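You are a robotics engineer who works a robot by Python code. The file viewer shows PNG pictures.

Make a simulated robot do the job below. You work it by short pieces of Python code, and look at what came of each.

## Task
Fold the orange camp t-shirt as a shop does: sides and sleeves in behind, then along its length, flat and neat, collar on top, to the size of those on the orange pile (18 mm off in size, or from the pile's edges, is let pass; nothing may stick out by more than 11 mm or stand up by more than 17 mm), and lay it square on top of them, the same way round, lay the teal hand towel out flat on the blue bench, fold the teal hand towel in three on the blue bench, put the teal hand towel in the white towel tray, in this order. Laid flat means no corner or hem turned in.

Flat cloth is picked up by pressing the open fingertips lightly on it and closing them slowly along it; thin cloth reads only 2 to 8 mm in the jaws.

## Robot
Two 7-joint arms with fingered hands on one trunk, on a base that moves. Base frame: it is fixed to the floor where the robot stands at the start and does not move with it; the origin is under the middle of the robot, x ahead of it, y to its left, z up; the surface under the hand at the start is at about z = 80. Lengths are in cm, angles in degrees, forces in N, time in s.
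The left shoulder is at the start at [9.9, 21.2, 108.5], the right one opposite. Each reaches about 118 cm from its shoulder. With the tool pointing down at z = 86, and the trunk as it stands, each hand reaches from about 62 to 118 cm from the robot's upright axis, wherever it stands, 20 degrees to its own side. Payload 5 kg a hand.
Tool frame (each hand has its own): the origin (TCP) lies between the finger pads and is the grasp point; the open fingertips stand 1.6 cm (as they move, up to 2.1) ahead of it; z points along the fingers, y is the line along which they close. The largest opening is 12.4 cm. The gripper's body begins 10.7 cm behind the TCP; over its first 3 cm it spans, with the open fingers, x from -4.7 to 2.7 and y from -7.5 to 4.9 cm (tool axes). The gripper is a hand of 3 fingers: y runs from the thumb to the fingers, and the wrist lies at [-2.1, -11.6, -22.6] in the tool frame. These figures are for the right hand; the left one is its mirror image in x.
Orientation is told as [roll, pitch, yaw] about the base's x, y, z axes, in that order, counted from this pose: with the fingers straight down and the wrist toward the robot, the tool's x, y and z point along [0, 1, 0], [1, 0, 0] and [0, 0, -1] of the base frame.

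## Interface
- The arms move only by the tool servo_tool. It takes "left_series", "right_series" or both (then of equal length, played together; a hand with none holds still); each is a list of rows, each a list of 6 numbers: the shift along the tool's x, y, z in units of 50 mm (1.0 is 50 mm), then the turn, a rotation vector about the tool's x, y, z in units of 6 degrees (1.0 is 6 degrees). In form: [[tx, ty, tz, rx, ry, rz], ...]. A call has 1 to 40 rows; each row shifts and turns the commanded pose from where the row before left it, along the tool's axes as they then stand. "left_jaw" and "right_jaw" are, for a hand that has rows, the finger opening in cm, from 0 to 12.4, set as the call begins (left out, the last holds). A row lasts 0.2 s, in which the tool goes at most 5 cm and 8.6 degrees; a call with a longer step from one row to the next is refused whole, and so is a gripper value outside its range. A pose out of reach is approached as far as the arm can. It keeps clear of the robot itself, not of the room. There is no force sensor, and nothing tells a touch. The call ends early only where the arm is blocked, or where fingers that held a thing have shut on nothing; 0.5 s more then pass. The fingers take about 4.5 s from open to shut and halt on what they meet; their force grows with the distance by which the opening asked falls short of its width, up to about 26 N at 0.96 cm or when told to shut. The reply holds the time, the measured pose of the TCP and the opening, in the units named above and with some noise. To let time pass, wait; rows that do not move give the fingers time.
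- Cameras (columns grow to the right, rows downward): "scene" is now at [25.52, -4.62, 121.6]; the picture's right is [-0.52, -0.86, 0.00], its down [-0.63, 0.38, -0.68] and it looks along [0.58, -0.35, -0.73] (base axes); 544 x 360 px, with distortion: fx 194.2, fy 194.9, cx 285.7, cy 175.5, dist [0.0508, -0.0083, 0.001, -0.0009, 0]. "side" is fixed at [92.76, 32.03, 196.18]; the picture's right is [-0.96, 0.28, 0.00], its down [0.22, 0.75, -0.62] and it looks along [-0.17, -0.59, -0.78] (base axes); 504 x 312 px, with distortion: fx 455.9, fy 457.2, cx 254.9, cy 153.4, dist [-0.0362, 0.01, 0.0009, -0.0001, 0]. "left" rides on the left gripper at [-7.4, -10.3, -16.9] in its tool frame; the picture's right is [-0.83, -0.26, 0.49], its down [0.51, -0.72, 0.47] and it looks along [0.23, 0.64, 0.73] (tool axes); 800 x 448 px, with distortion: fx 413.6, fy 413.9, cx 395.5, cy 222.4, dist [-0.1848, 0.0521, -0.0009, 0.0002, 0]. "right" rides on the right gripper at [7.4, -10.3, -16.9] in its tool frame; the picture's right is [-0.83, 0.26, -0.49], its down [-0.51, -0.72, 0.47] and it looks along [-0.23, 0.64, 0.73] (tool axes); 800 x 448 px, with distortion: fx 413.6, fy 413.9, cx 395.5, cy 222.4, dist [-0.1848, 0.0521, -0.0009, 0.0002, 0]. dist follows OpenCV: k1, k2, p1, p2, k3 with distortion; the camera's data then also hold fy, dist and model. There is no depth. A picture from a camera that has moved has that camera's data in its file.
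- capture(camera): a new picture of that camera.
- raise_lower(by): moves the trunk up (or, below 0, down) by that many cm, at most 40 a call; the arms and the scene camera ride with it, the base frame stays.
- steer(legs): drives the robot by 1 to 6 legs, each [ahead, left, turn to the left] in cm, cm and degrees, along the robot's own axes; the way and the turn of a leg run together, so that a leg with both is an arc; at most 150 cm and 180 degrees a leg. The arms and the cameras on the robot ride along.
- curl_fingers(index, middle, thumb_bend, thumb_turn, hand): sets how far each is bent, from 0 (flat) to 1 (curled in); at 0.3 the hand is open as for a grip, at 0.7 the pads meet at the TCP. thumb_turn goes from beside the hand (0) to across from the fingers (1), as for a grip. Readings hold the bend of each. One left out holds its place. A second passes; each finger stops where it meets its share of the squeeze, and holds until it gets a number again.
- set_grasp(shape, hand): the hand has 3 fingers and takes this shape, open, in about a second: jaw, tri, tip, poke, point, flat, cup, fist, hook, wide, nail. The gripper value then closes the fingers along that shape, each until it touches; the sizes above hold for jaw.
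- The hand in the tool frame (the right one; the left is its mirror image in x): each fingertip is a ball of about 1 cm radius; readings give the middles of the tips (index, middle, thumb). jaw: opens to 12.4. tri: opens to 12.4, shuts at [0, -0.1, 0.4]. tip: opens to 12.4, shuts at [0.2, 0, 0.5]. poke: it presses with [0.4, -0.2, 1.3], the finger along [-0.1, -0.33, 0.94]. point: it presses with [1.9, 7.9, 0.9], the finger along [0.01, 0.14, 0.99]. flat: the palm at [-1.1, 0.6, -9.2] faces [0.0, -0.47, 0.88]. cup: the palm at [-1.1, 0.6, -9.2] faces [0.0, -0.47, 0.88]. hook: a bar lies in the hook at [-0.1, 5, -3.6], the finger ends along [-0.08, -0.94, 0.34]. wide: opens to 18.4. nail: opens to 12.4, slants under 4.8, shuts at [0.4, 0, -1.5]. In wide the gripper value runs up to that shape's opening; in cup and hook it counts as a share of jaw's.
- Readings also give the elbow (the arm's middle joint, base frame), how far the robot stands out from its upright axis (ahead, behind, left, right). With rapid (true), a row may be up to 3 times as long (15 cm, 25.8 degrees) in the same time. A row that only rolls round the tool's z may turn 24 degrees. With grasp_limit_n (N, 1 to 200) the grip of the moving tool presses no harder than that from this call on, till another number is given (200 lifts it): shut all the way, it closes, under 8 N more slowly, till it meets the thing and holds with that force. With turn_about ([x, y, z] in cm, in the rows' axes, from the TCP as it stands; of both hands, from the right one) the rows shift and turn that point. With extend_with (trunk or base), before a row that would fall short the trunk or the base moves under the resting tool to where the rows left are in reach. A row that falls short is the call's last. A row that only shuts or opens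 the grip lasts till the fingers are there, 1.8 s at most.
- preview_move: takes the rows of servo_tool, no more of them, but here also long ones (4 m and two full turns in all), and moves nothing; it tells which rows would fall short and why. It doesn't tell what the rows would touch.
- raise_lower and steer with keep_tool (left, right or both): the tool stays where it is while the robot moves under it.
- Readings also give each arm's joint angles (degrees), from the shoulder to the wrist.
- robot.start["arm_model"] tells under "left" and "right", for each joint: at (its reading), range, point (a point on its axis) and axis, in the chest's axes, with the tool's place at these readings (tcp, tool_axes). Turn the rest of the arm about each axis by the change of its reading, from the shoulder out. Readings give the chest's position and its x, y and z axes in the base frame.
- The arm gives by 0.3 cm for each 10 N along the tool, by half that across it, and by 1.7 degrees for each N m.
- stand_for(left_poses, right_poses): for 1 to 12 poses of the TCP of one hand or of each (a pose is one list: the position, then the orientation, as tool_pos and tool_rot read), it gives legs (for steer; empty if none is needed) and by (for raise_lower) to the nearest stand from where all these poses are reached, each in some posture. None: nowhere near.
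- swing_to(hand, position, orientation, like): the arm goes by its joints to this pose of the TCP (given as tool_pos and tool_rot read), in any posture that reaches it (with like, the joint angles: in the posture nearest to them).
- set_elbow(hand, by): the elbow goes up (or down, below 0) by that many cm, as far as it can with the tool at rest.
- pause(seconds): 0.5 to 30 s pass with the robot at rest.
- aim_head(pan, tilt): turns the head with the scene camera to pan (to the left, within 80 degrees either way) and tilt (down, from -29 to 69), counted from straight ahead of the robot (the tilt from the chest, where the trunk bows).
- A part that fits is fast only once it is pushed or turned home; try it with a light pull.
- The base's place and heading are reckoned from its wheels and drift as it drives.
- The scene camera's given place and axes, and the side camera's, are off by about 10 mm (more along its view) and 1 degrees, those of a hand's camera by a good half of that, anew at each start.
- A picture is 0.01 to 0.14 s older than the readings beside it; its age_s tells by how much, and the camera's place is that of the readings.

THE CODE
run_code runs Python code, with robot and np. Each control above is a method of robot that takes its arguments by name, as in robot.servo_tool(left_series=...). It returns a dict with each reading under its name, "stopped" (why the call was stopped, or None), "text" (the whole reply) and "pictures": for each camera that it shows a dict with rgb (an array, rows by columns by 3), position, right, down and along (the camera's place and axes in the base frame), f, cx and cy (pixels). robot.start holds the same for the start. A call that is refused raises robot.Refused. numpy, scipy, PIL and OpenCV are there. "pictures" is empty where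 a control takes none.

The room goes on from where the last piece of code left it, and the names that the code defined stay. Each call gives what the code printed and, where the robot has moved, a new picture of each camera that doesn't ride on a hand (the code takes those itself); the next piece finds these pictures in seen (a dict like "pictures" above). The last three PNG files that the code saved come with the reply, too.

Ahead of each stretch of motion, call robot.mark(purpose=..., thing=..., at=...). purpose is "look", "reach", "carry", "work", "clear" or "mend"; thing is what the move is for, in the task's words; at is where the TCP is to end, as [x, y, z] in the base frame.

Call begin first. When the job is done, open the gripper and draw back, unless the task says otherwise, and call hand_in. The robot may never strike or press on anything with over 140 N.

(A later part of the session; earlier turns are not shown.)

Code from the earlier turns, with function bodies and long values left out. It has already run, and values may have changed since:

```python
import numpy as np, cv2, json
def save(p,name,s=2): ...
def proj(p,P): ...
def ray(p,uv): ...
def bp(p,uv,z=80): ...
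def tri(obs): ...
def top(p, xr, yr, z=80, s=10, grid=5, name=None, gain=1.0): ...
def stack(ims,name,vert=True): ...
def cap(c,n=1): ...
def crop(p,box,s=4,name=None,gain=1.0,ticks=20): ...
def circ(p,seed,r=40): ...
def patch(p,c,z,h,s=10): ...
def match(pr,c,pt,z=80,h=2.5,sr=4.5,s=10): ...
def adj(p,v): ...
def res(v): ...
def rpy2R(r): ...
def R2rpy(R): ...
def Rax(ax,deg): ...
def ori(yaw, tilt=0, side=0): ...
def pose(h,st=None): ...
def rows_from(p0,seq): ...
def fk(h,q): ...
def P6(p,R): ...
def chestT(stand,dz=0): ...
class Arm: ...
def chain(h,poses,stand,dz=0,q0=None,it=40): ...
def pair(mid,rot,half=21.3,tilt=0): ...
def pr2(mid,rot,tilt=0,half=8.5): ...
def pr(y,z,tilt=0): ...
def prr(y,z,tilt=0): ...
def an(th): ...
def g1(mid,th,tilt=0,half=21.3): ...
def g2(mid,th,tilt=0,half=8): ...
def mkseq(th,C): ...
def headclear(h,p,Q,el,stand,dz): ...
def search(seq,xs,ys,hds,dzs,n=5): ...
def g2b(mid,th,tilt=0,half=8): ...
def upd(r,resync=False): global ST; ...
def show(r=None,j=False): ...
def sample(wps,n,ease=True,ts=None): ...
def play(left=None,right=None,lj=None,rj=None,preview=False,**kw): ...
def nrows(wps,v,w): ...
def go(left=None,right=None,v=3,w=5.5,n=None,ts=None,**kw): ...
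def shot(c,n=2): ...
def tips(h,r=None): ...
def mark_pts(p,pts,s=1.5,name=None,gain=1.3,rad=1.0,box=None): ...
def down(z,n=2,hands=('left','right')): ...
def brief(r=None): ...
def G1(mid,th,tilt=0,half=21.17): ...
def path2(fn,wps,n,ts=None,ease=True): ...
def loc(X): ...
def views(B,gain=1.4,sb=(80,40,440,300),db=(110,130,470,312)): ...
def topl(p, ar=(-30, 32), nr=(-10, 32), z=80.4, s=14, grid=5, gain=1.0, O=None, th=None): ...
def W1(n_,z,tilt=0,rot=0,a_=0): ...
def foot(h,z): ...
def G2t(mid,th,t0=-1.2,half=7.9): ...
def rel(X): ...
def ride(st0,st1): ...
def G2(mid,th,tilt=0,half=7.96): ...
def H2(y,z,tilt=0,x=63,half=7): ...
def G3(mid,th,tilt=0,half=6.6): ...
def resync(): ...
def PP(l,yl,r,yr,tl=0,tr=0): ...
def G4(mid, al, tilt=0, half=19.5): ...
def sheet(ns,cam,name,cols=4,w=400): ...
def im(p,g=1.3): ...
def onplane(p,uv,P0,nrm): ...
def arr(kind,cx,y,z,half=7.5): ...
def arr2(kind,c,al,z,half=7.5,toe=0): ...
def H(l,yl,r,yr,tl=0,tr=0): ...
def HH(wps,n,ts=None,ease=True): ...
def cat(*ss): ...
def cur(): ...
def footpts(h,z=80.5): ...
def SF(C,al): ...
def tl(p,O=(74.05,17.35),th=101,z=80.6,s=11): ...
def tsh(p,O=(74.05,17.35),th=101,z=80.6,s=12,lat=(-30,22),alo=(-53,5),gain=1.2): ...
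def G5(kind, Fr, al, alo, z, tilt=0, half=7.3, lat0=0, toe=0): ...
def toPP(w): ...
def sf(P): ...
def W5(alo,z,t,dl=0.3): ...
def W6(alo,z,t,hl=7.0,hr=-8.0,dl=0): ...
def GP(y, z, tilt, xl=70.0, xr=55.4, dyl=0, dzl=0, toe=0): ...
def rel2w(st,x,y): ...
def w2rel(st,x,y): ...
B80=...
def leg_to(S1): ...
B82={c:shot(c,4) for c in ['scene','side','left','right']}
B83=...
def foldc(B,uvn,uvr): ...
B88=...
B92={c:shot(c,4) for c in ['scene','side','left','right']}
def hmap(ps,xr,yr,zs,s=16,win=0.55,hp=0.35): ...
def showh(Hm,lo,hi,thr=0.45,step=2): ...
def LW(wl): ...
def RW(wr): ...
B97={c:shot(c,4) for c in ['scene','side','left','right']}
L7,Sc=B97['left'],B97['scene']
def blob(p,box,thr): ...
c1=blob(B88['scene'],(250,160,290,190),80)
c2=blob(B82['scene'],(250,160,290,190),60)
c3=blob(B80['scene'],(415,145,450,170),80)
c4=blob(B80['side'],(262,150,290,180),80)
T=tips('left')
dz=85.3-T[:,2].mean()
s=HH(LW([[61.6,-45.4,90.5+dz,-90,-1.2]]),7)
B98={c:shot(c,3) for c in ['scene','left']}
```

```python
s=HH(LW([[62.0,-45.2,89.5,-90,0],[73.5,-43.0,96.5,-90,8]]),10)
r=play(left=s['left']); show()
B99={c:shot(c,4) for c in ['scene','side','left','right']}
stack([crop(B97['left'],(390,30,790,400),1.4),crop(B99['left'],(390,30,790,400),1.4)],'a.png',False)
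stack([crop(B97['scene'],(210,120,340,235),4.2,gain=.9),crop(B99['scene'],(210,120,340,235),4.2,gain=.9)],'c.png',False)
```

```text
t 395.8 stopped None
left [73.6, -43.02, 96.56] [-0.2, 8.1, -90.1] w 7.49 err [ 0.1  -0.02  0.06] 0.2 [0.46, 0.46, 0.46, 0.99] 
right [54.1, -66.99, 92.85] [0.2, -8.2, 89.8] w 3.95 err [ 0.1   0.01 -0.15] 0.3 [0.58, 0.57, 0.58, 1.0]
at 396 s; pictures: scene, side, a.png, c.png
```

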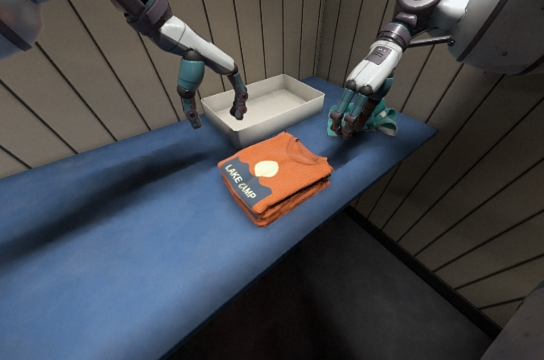

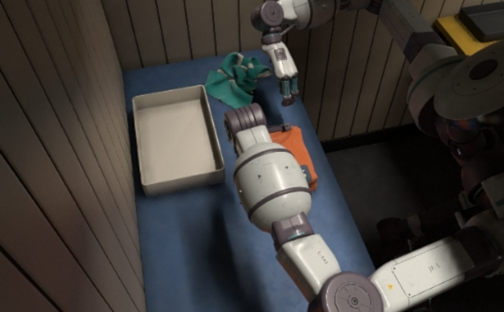

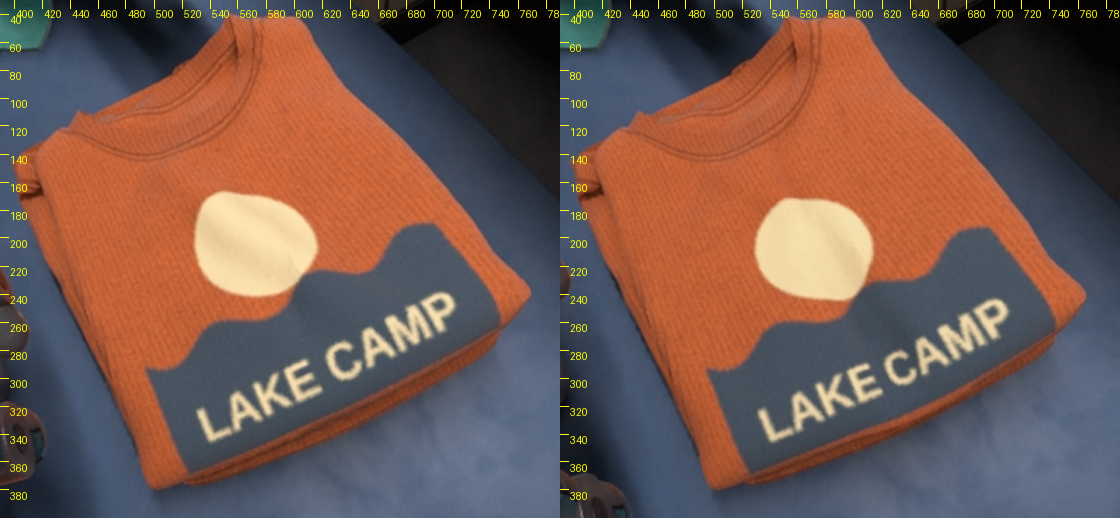

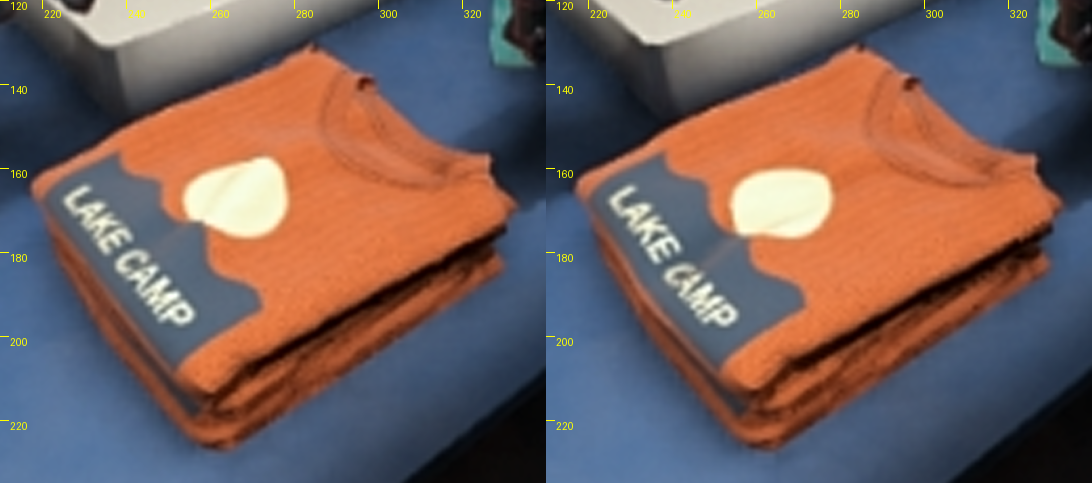

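```python
def track(p0,p1,uv,w=9,rng=10):
    g0=p0['rgb'].astype(np.float32); g1=p1['rgb'].astype(np.float32)
    S=4
    t=cv2.getRectSubPix(g0,(2*w+1,2*w+1),tuple(map(float,uv))); a=cv2.getRectSubPix(g1,(2*(w+rng)+1,2*(w+rng)+1),tuple(map(float,uv)))
    t=cv2.resize(t,None,fx=S,fy=S,interpolation=cv2.INTER_CUBIC); a=cv2.resize(a,None,fx=S,fy=S,interpolation=cv2.INTER_CUBIC)
    m=cv2.matchTemplate(a,t,cv2.TM_CCOEFF_NORMED); j=np.unravel_index(m.argmax(),m.shape)
    return np.array(uv)+np.array([j[1],j[0]])/S-rng, m.max()
FE=[('blue far',(237.8,156),(493,292)),('L top',(230.5,164.7),(533,323)),('L foot',(225.7,167.3),(540,344)),('C',(241,182.5),(635,288)),('P',(253.3,195.2),(705,247)),('touch',(256.5,172.6),(602,229)),('circ top',(273.5,157.5),(545,167)),('blue near',(272.5,193),(699,189)),('tip1',(326,156.5),(558,40)),('tip2',(296.5,138),(447,109))]
def feats(B):
    for nm,a_,b_ in FE:
        P0,e0=tri([(B97['scene'],a_),(B97['left'],b_)])
        a1,q1=track(B97['scene'],B['scene'],a_,4,7); b1,q2=track(B97['left'],B['left'],b_,12,16)
        P,e=tri([(B['scene'],a1),(B['left'],b1)]); print('%-10s'%nm,P0.round(1),'->',P.round(1),e,round(q1,2),round(q2,2))
feats(B99)
```

```text
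blue far   [ 69.7 -44.   87. ] -> [ 69.7 -43.9  87. ] [0.08, 0.08] 0.99 1.0
L top      [ 68.3 -40.9  86.9] -> [ 68.2 -40.8  86.9] [0.04, 0.04] 0.98 1.0
L foot     [ 68.6 -39.7  86.6] -> [ 68.5 -39.5  86.6] [0.03, 0.03] 0.99 1.0
C          [ 61.8 -39.7  87. ] -> [ 61.8 -39.6  86. ] [0.02, 0.02] 0.82 0.86
P          [ 56.9 -39.7  87.3] -> [ 57.1 -39.6  86.9] [0.0, 0.0] 0.97 0.99
touch      [ 61.5 -43.9  87.6] -> [ 61.6 -43.8  86.5] [0.01, 0.01] 0.95 0.96
circ top   [ 62.3 -49.5  88.3] -> [ 62.  -49.3  87.6] [0.06, 0.06] 0.97 0.99
blue near  [ 54.8 -43.   87.1] -> [ 55.  -43.   87.1] [0.07, 0.07] 1.0 1.0
tip1       [ 54.7 -60.   87.3] -> [ 54.7 -60.   87.2] [0.13, 0.13] 1.0 1.0
tip2       [ 65.8 -60.6  86.7] -> [ 65.7 -60.5  86.6] [0.05, 0.05] 0.99 0.99
at 396 s; pictures: none, as the robot has not moved
```

```python
w0=cur()
wa=[69.0,-45.6,90.0,-90,-1.2, 55.2,-45.3,90.0,90,-1.2]
wm=[71.5,-44.5,94.0,-90,3, 54.8,-54.0,93.0,90,-4]
wp=list(wa); wp[2]=85.9; wp[7]=86.0
s1=HH([w0,wm,wa],11); s2=HH([wa,wp],5)
s=cat(s1,s2)
r=play(**s,preview=True)
if r['text'].startswith('every row'):
    robot.mark(purpose='work',thing='orange camp t-shirt',at=[55.2,-45.3,86.0])
    r=play(**s,rj=7.5); show(); print(tips('left').round(2),tips('right').round(2))
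    w0=cur(); wu=list(wa); wu[2]=wu[7]=89.5
    wb=[68.0,-53.4,90.2,-90,12, 53.9,-62.0,89.5,90,0]
    r=play(**HH([w0,wu,wb],10,ts=[0,4,10])); show(); print(tips('left').round(2),tips('right').round(2))
    B100={c:shot(c,3) for c in ['scene','left','right']}
    stack([im(B100['left'],1.0),im(B100['right'],1.2)],'a.png',True)
    stack([crop(B99['scene'],(210,120,340,235),4.2,gain=.9),crop(B100['scene'],(210,120,340,235),4.2,gain=.9)],'c.png',False)
```

```text
every row is in reach
left fingertips at the last pose, as now bent (base frame): [[68.2, -50.4, 85.6], [70.7, -50.4, 85.6], [69.1, -40.8, 85.6]]
right fingertips at the last pose, as now bent (base frame): [[54.4, -42.4, 85.5], [56.8, -42.3, 85.5], [55.3, -48.4, 85.4]]
t 399.4 stopped None
left [69.03, -45.67, 86.54] [0.1, -1.2, -89.9] w 7.49 err [ 0.03 -0.07  0.64] 0.1 [0.46, 0.46, 0.46, 1.0] 
right [55.32, -45.19, 86.45] [-0.2, -0.9, 89.8] w 7.28 err [0.12 0.11 0.45] 0.4 [0.46, 0.46, 0.47, 1.0] 
[[ 68.29 -50.37  86.22]
 [ 70.61 -50.34  86.23]
 [ 68.99 -40.81  86.14]] [[ 54.47 -40.52  86.05]
 [ 56.92 -40.62  86.03]
 [ 55.38 -49.9   86.04]]
t 402.9 stopped None
left [68.1, -53.59, 90.29] [0.0, 11.9, -90.1] w 7.59 err [ 0.1  -0.19  0.09] 0.1 [0.46, 0.46, 0.45, 0.99] 
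right [54.05, -62.07, 89.43] [0.1, 0.1, 89.8] w 7.38 err [ 0.15 -0.07 -0.07] 0.2 [0.46, 0.46, 0.46, 1.0] 
[[ 67.22 -58.11  88.86]
 [ 69.7  -58.13  88.84]
 [ 68.17 -48.77  90.88]] [[ 53.2  -57.41  88.95]
 [ 55.54 -57.35  89.06]
 [ 54.02 -66.88  89.02]]
at 403 s; pictures: scene, side, a.png, c.png
```

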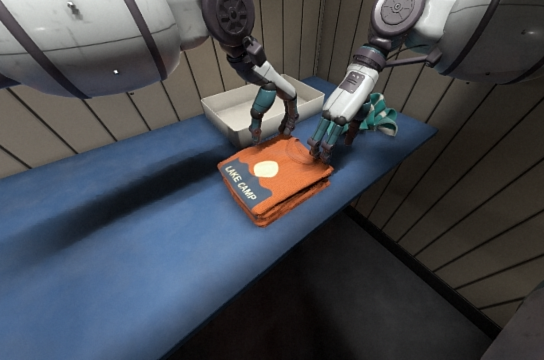

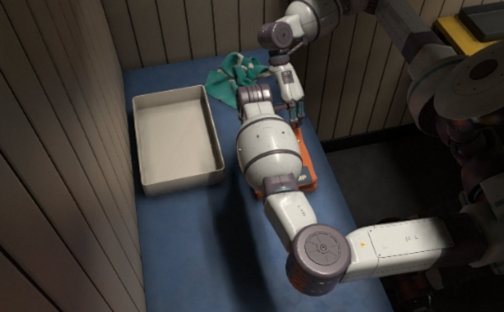

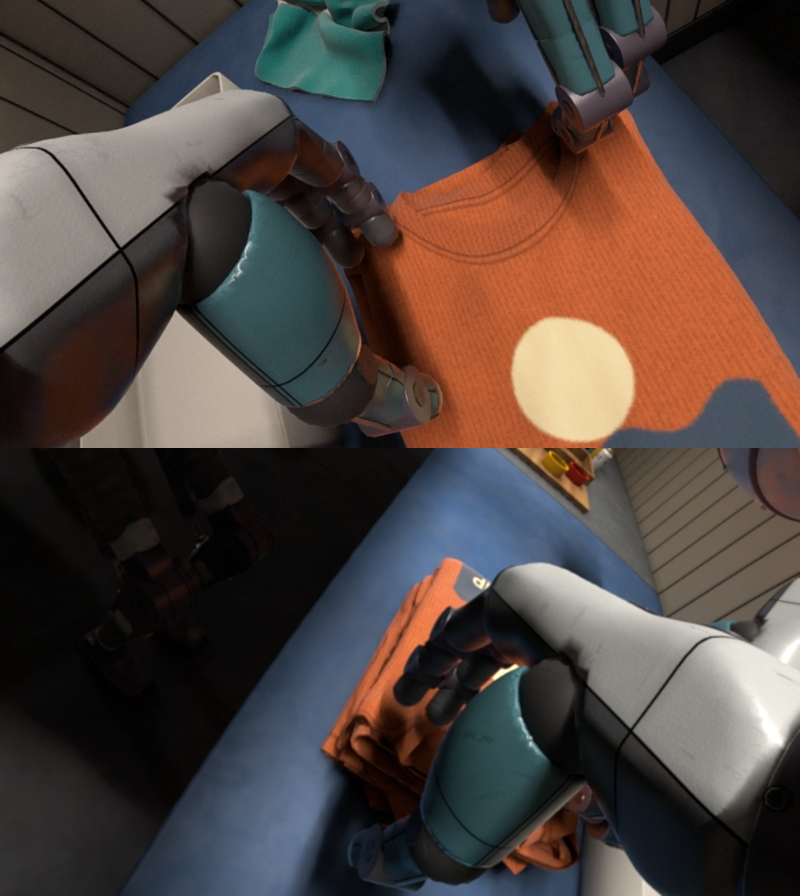

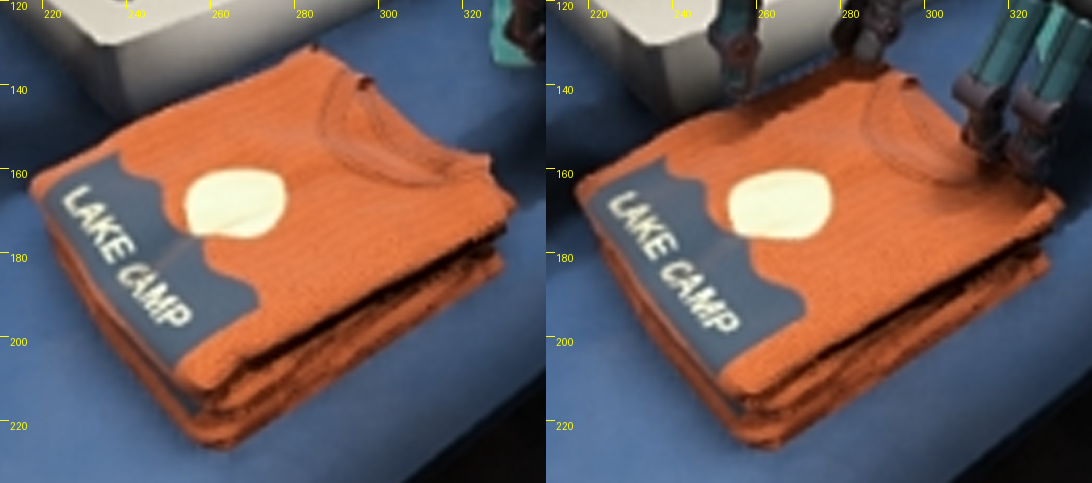

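```python
w0=cur()
def mod(w,**k):
    w=list(w); idx=dict(lx=0,ly=1,lz=2,lyaw=3,lt=4,rx=5,ry=6,rz=7,ryaw=8,rt=9)
    for a_,v in k.items(): w[idx[a_]]=v
    return w
w1=mod(w0,lz=88.1,rz=87.15); w2=mod(w1,lx=69.3,rx=55.2,ry=-62.2); w3=mod(w2,lz=87.0,rz=86.1); w4=mod(w3,lz=91,rz=90)
w5=[73.5,-50.0,96.5,-90,8, 55.0,-70.0,95.0,90,-5]
s=cat(HH([w0,w1],3),HH([w1,w2],4),HH([w2,w3],3))
robot.mark(purpose='work',thing='orange camp t-shirt',at=[55.2,-62.2,86.1])
r=play(**s); show(); print(tips('left').round(2),tips('right').round(2))
robot.mark(purpose='clear',thing='orange camp t-shirt',at=[55.0,-70.0,95.0])
r=play(**HH([w3,w4,w5],9,ts=[0,4,9]))
B101={c:shot(c,4) for c in ['left']}
r=play(left=HH(LW([[73.5,-43.0,96.5,-90,8]]),3)['left'])
B102={c:shot(c,4) for c in ['scene','side','left','right']}
feats(B102)
Hm=hmap([B101['left'],B102['left']],(49,75),(-64,-36),np.arange(83,89.01,0.1))
showh(Hm,83.5,88).save('a.png')
stack([top(B97['left'],(48,78),(-66,-34),86,16,gain=1.0),top(B102['left'],(48,78),(-66,-34),86,16,gain=1.0)],'b.png',False)
stack([crop(B99['scene'],(210,120,340,235),4.2,gain=.9),crop(B102['scene'],(210,120,340,235),4.2,gain=.9)],'c.png',False)
```

```text
t 405.2 stopped None
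left [69.34, -53.61, 87.48] [0.0, 11.2, -90.1] w 7.53 err [ 0.04 -0.21  0.48] 0.8 [0.46, 0.46, 0.45, 0.99] 
right [55.32, -62.21, 86.31] [-0.1, -0.4, 89.9] w 7.38 err [ 0.12 -0.01  0.21] 0.4 [0.46, 0.46, 0.46, 1.0] 
[[ 68.46 -58.15  86.1 ]
 [ 70.94 -58.17  86.09]
 [ 69.41 -48.78  88.01]] [[ 54.5  -57.56  85.88]
 [ 56.8  -57.48  85.99]
 [ 55.3  -67.02  85.86]]
blue far   [ 69.7 -44.   87. ] -> [ 69.7 -43.7  87. ] [0.09, 0.09] 0.99 0.99
L top      [ 68.3 -40.9  86.9] -> [ 68.3 -40.7  86.7] [0.0, 0.0] 0.97 1.0
L foot     [ 68.6 -39.7  86.6] -> [ 68.6 -39.4  86.4] [0.05, 0.05] 0.98 1.0
C          [ 61.8 -39.7  87. ] -> [ 61.8 -39.6  86.3] [0.03, 0.03] 0.92 0.93
P          [ 56.9 -39.7  87.3] -> [ 57.  -39.6  86.5] [0.0, 0.0] 0.97 0.98
touch      [ 61.5 -43.9  87.6] -> [ 61.6 -43.7  86.6] [0.05, 0.05] 0.98 0.98
circ top   [ 62.3 -49.5  88.3] -> [ 62.3 -49.2  87.9] [0.08, 0.08] 0.99 0.99
blue near  [ 54.8 -43.   87.1] -> [ 54.9 -42.9  86.7] [0.03, 0.03] 1.0 1.0
tip1       [ 54.7 -60.   87.3] -> [ 55.1 -60.5  86.7] [0.15, 0.15] 0.97 0.95
tip2       [ 65.8 -60.6  86.7] -> [ 66.3 -60.4  86.8] [0.12, 0.12] 0.97 0.99
at 409 s; pictures: scene, side, a.png, b.png, c.png
```

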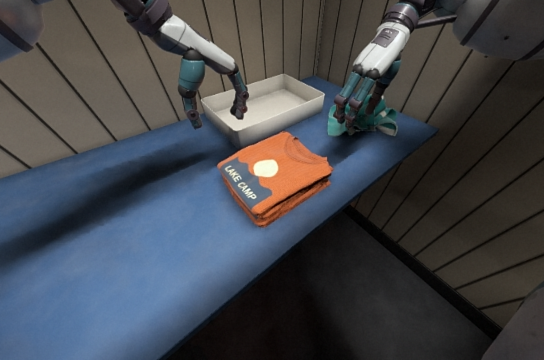

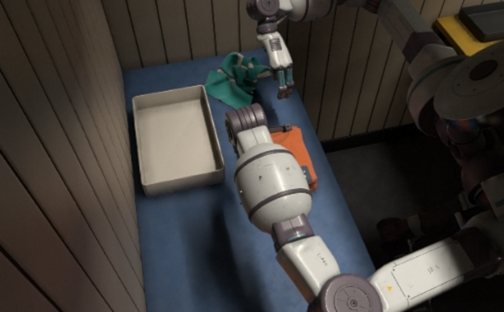

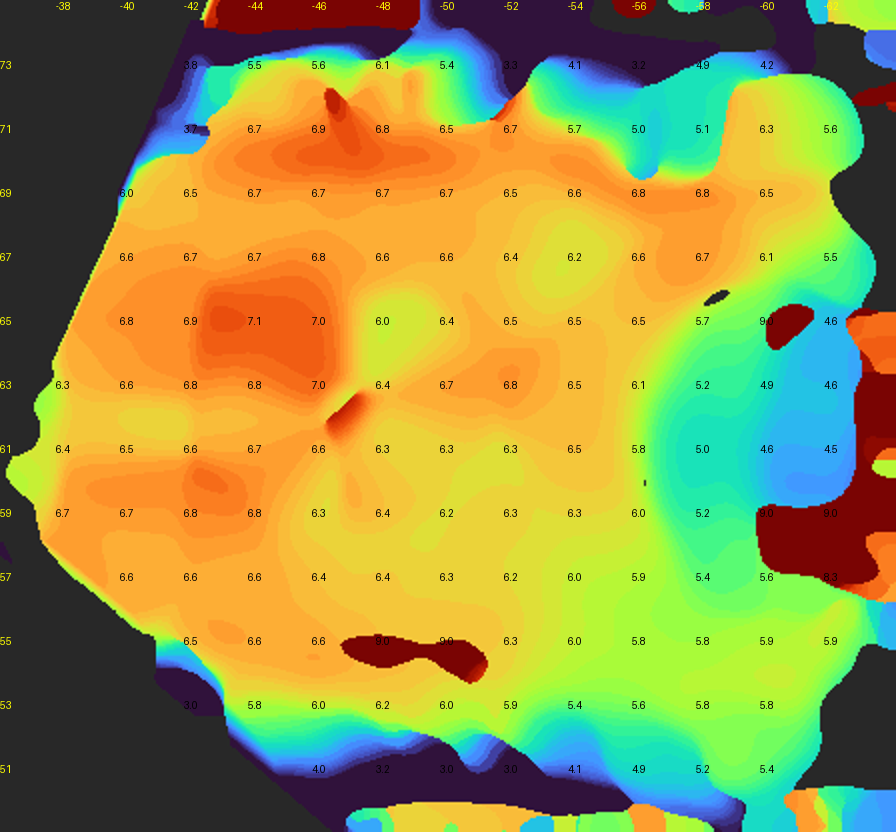

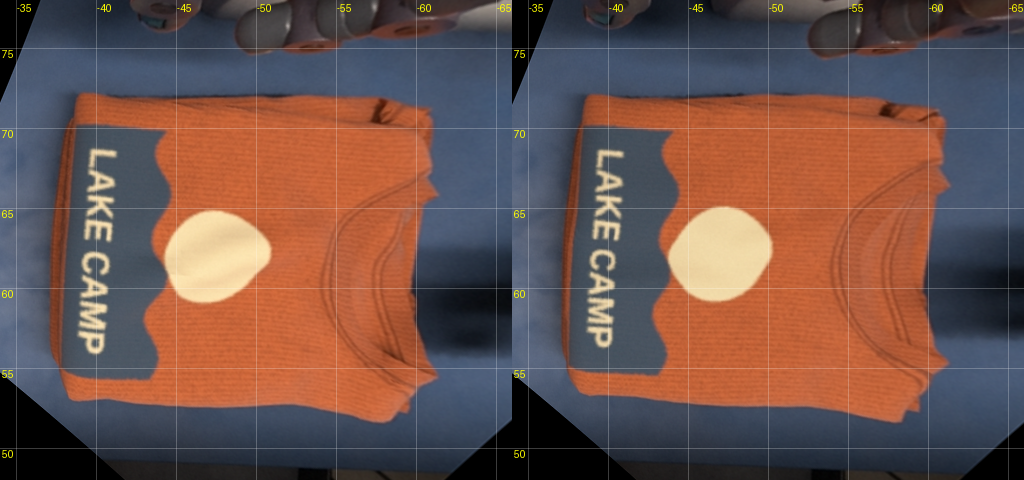

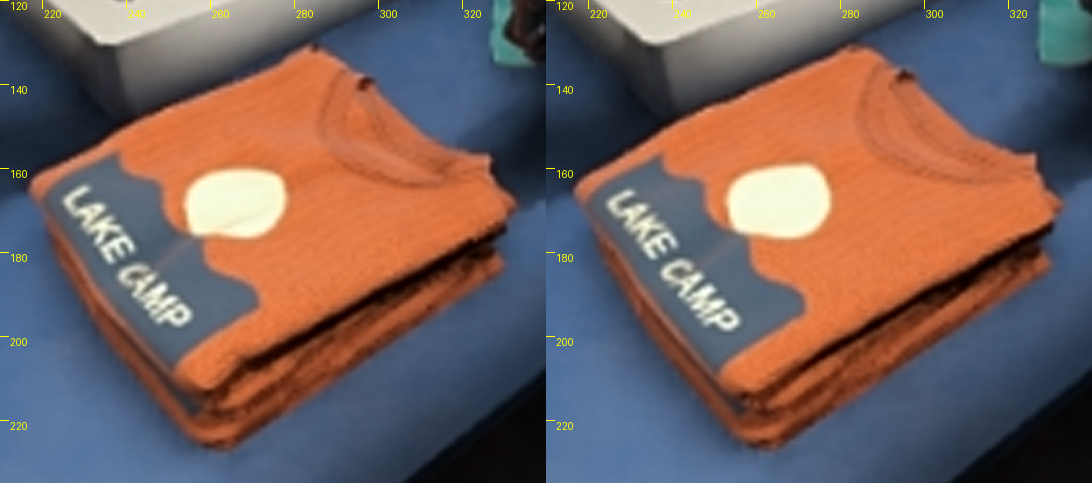

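```python
W=LW([[64.5,-49.5,91.5,-90,12],[64.0,-50.9,88.1,-90,12],[68.0,-51.0,88.0,-90,12],[71.5,-51.0,88.1,-90,12],[73.0,-50.8,91.5,-90,11],[73.5,-50.0,96.5,-90,8]])
s=HH(W,26,ts=[0,7,11,15,19,22,26],ease=False)
r=play(left=s['left'],preview=True)
if r['text'].startswith('every row'):
    robot.mark(purpose='work',thing='orange camp t-shirt',at=[71.5,-51.0,88.1])
    r=play(left=s['left']); show()
    B103={c:shot(c,4) for c in ['scene','left','right']}
    stack([top(B101['left'],(48,78),(-66,-34),86,16,gain=1.0),top(B103['left'],(48,78),(-66,-34),86,16,gain=1.0)],'b.png',False)
    stack([crop(B101['left'],(410,60,800,448),1.4),crop(B103['left'],(410,60,800,448),1.4)],'a.png',False)
    stack([crop(B102['scene'],(210,120,340,235),4.2,gain=.9),crop(B103['scene'],(210,120,340,235),4.2,gain=.9)],'c.png',False)
```

```text
every row is in reach
left fingertips at the last pose, as now bent (base frame): [[72.7, -54.7, 95.5], [75.2, -54.8, 95.4], [73.6, -45.2, 96.9]]
t 415.1 stopped None
left [73.61, -50.11, 96.55] [-0.1, 8.0, -90.1] w 7.66 err [ 0.11 -0.11  0.05] 0.1 [0.46, 0.46, 0.45, 0.99] 
right [55.14, -70.08, 94.88] [-0.1, -5.1, 89.8] w 7.49 err [ 0.14 -0.08 -0.12] 0.3 [0.46, 0.46, 0.46, 1.0]
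at 415 s; pictures: scene, side, b.png, a.png, c.png
```

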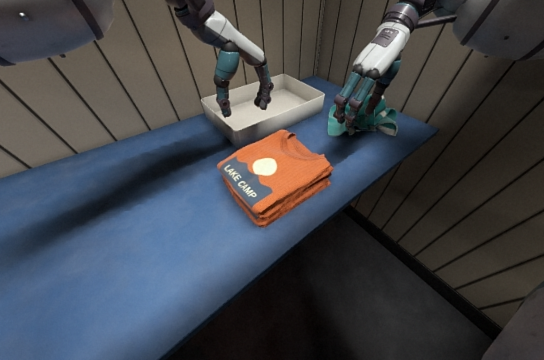

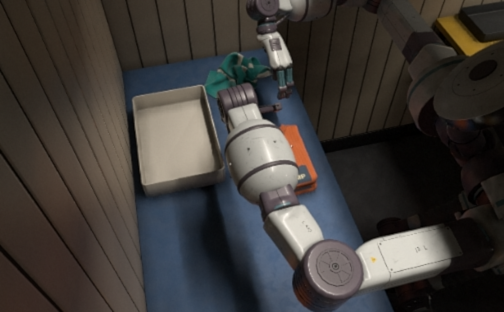

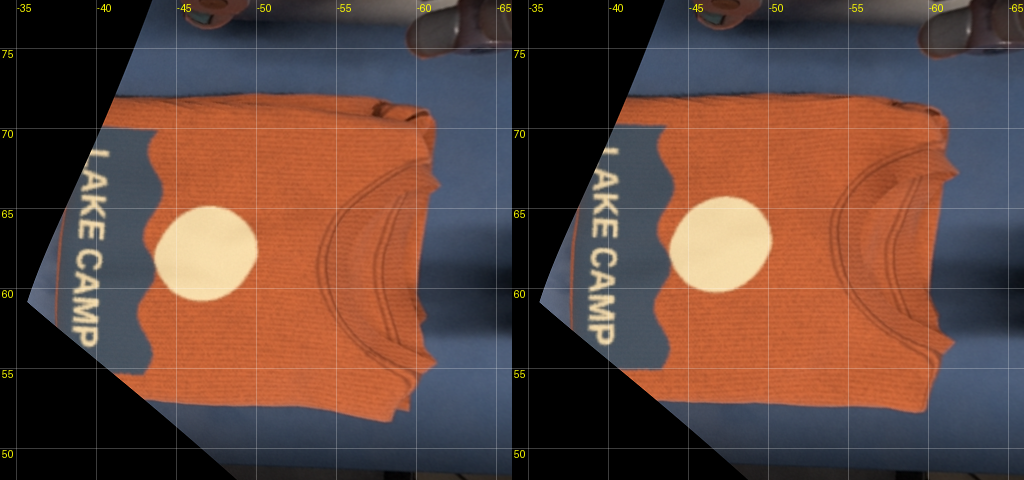

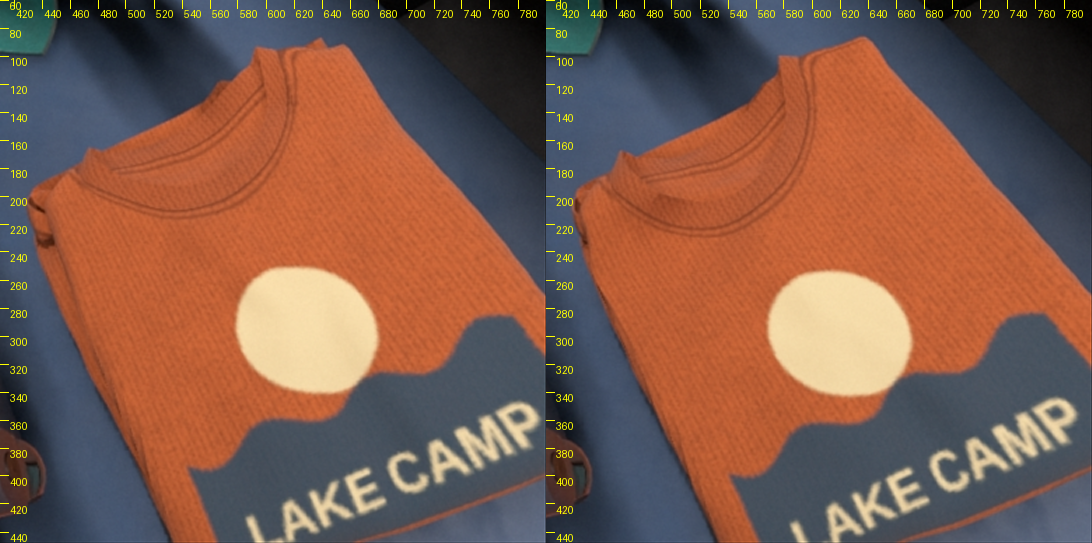

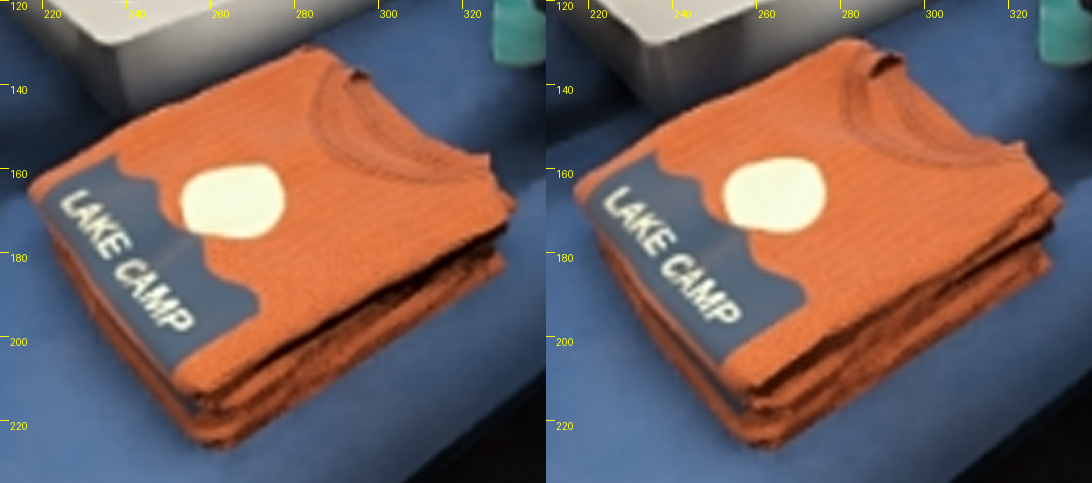

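```python
robot.mark(purpose='clear',thing='orange camp t-shirt',at=[73.5,-43.0,96.5])
r=play(left=HH(LW([[73.5,-43.0,96.5,-90,8]]),3)['left'])
B104={c:shot(c,4) for c in ['scene','side','left','right']}
Hm=hmap([B103['left'],B104['left']],(49,75),(-64,-36),np.arange(84,88.51,0.1),win=0.45)
showh(Hm,83.5,88).save('a.png')
stack([crop(B104['scene'],(265,120,345,195),7,None,0.9,ticks=10),crop(B104['left'],(390,20,630,200),2.3)],'c.png',False)
crop(B104['right'],(300,60,500,300),4,'b.png',1.4)
```

```text
at 416 s; pictures: scene, side, a.png, c.png, b.png
```

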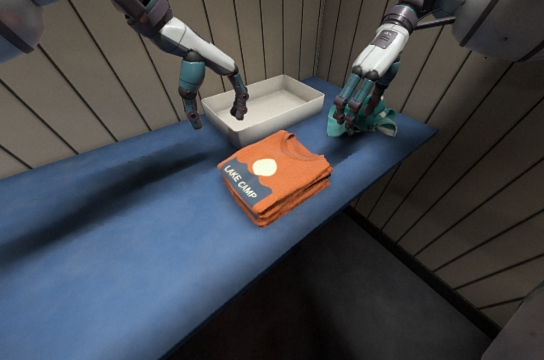

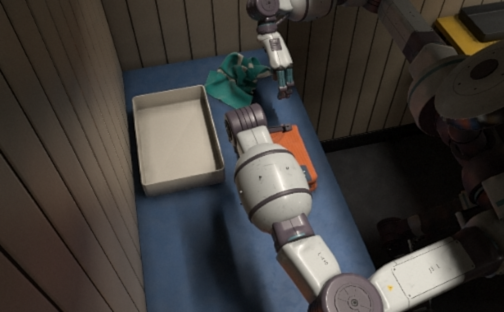

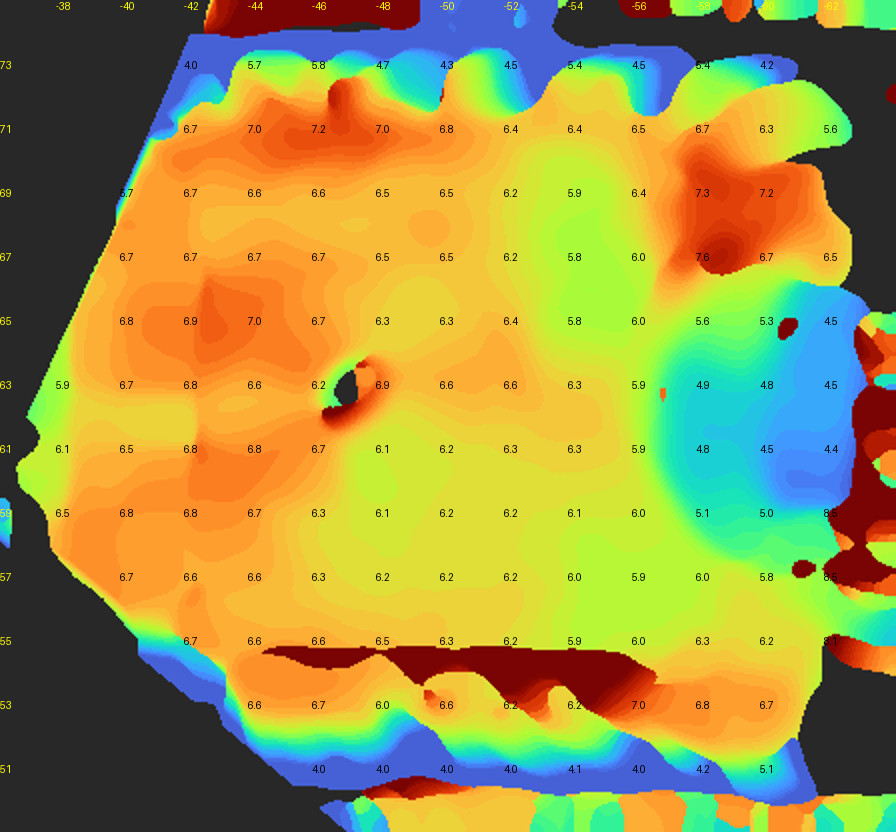

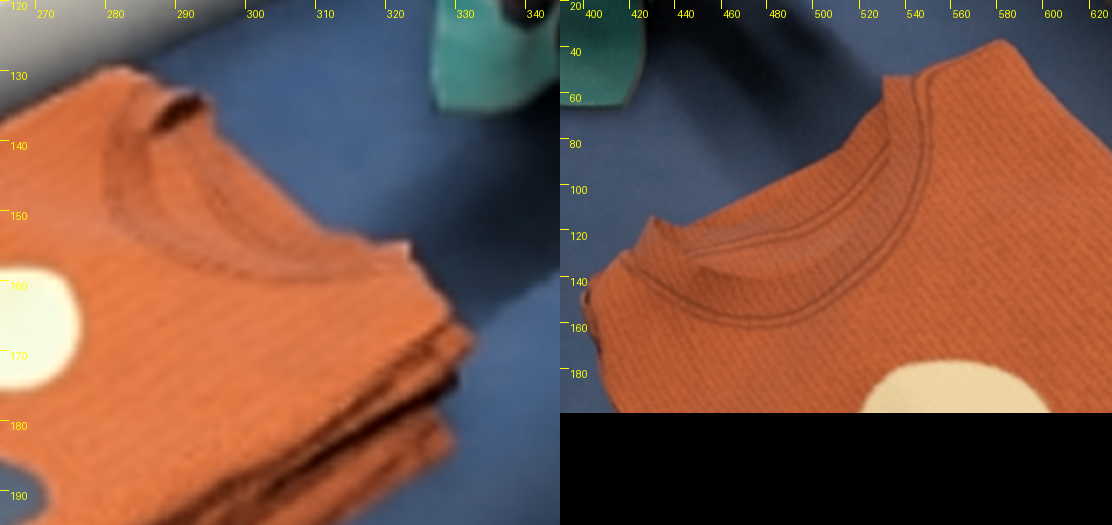

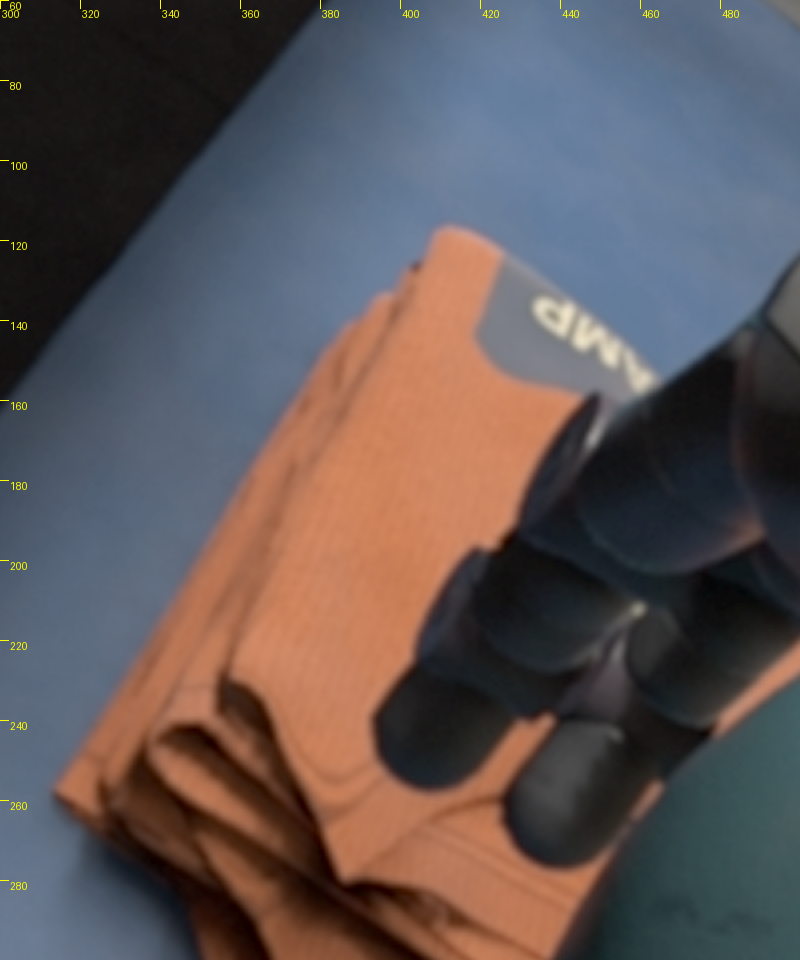

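```python
print('hem near corner',tri([(B104['scene'],(332.5,169)),(B104['right'],(337,246))]),'sh near',tri([(B104['scene'],(329,165)),(B104['right'],(357,229))]))
w0=cur()
wa=[68.9,-52.4,90.3,-99,-1.2, 53.6,-63.2,89.8,90,-1.2]
wp=mod(wa,lz=86.0,rz=85.9)
s=cat(HH([w0,[70.5,-49.5,94.0,-95,3, 54.3,-66,93,90,-3],wa],9),HH([wa,wp],5))
r=play(**s,preview=True)
if r['text'].startswith('every row'):
    robot.mark(purpose='work',thing='orange camp t-shirt',at=[68.9,-52.4,86.0])
    r=play(**s,lj=10.2); show(); print(tips('left').round(2),tips('right').round(2))
    robot.mark(purpose='clear',thing='orange camp t-shirt',at=[73.5,-43.0,96.5])
    w5=[74.5,-50.0,96.5,-90,8, 55.0,-70.0,95.0,90,-5]
    r=play(**HH([wp,mod(wa,lz=90.5,rz=90),w5],9,ts=[0,4,9]))
    B105={c:shot(c,4) for c in ['left']}
    r=play(left=HH(LW([[74.5,-43.0,96.5,-90,8]]),3)['left'])
    B106={c:shot(c,4) for c in ['scene','side','left','right']}
    Hm=hmap([B105['left'],B106['left']],(49,75),(-64,-36),np.arange(84,88.51,0.1),win=0.45)
    showh(Hm,83.5,88).save('a.png')
    stack([top(B105['left'],(48,78),(-66,-34),86,16,gain=1.0),top(B106['left'],(48,78),(-66,-34),86,16,gain=1.0)],'b.png',False)
    stack([crop(B104['scene'],(210,120,340,235),4.2,gain=.9),crop(B106['scene'],(210,120,340,235),4.2,gain=.9)],'c.png',False)
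```

```text
hem near corner (array([ 52.40831288, -60.57950774,  84.48943551]), [0.07, 0.07]) sh near (array([ 52.9968176 , -59.40757278,  86.28462815]), [0.11, 0.11])
every row is in reach
left fingertips at the last pose, as now bent (base frame): [[67.4, -57.0, 85.7], [69.8, -57.4, 85.7], [69.7, -47.7, 85.6]]
right fingertips at the last pose, as now bent (base frame): [[52.8, -58.5, 85.4], [55.2, -58.5, 85.4], [53.7, -68.1, 85.3]]
t 419.3 stopped None
left [68.89, -52.51, 86.5] [0.1, -1.2, -99.0] w 9.9 err [-0.01 -0.11  0.5 ] 0.1 [0.37, 0.37, 0.39, 0.98] 
right [53.69, -63.2, 86.12] [-0.2, -1.7, 90.0] w 7.46 err [0.09 0.   0.22] 0.5 [0.46, 0.47, 0.46, 1.0] 
[[ 67.14 -58.3   86.12]
 [ 69.52 -58.88  86.13]
 [ 69.9  -46.34  86.05]] [[ 52.84 -58.47  85.75]
 [ 55.26 -58.55  85.88]
 [ 53.64 -68.06  85.57]]
at 423 s; pictures: scene, side, a.png, b.png, c.png
```

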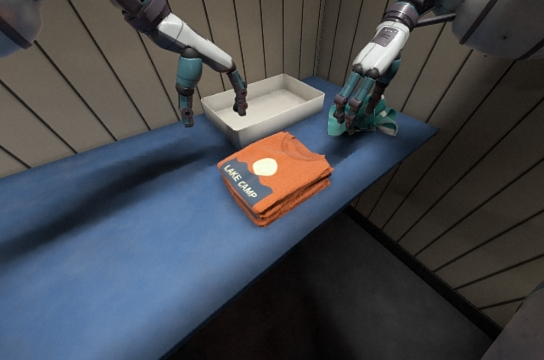

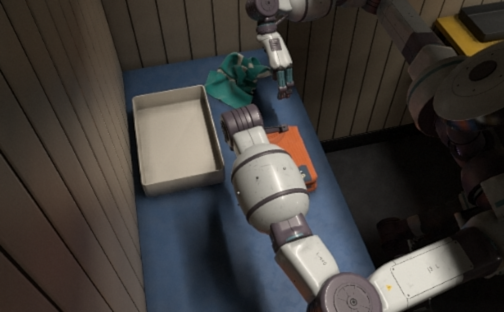

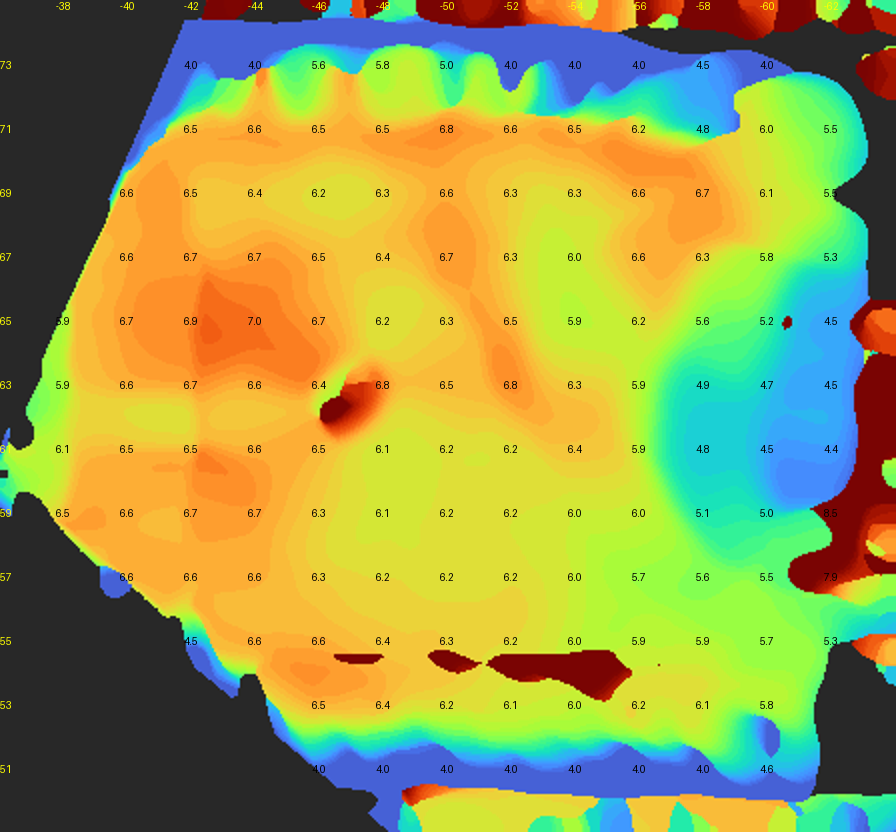

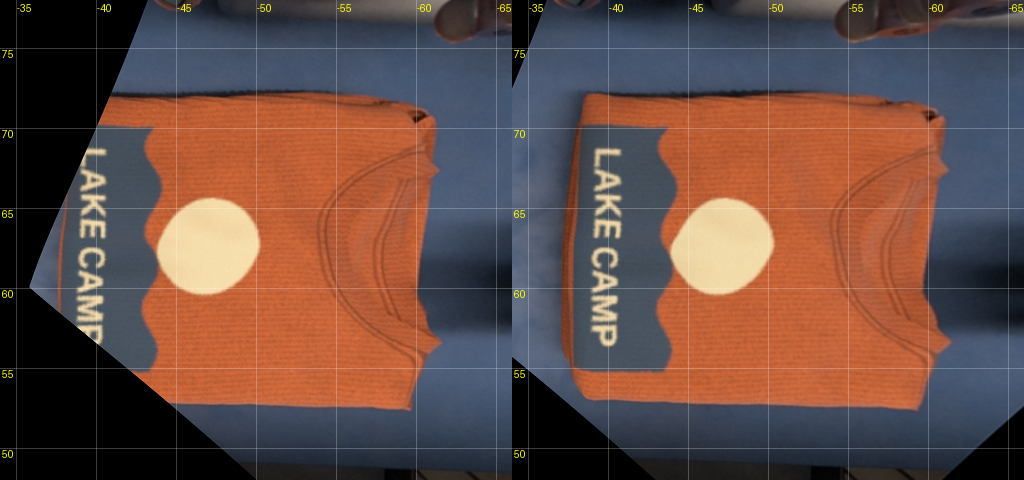

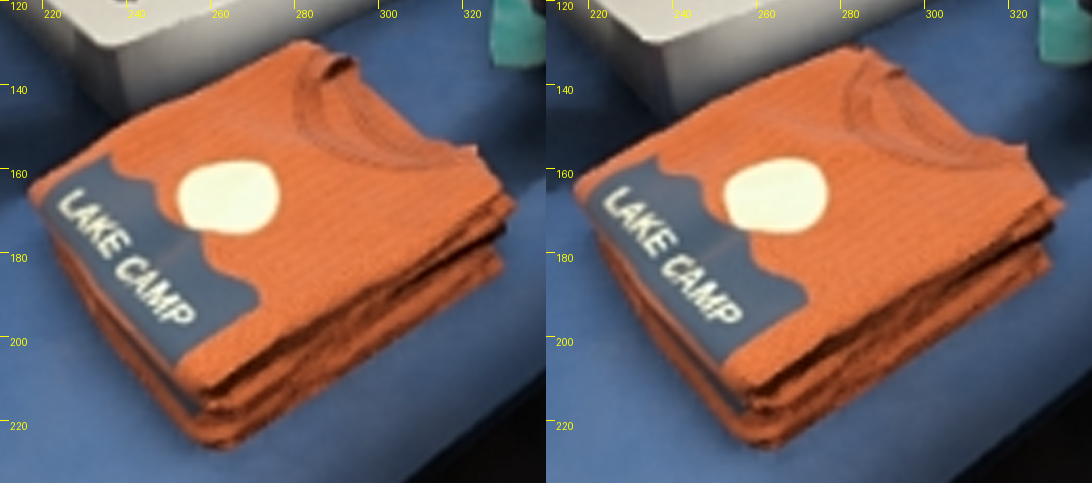

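```python
stack([crop(B92['left'],(300,0,530,235),2.4,None,1.4),crop(B83['left'],(285,0,430,100),3.8,None,1.4)],'a.png',False)
stack([crop(B82['left'],(345,0,490,130),4,None,1.3),crop(B88['scene'],(320,85,405,145),6.4,None,1.1,ticks=10)],'b.png',False)
stack([top(B92['left'],(46,84),(-108,-70),81,14,gain=1.5),top(B106['side'],(46,84),(-108,-70),81,14,gain=1.5)],'c.png',False)
```

```text
at 423 s; pictures: a.png, b.png, c.png
```

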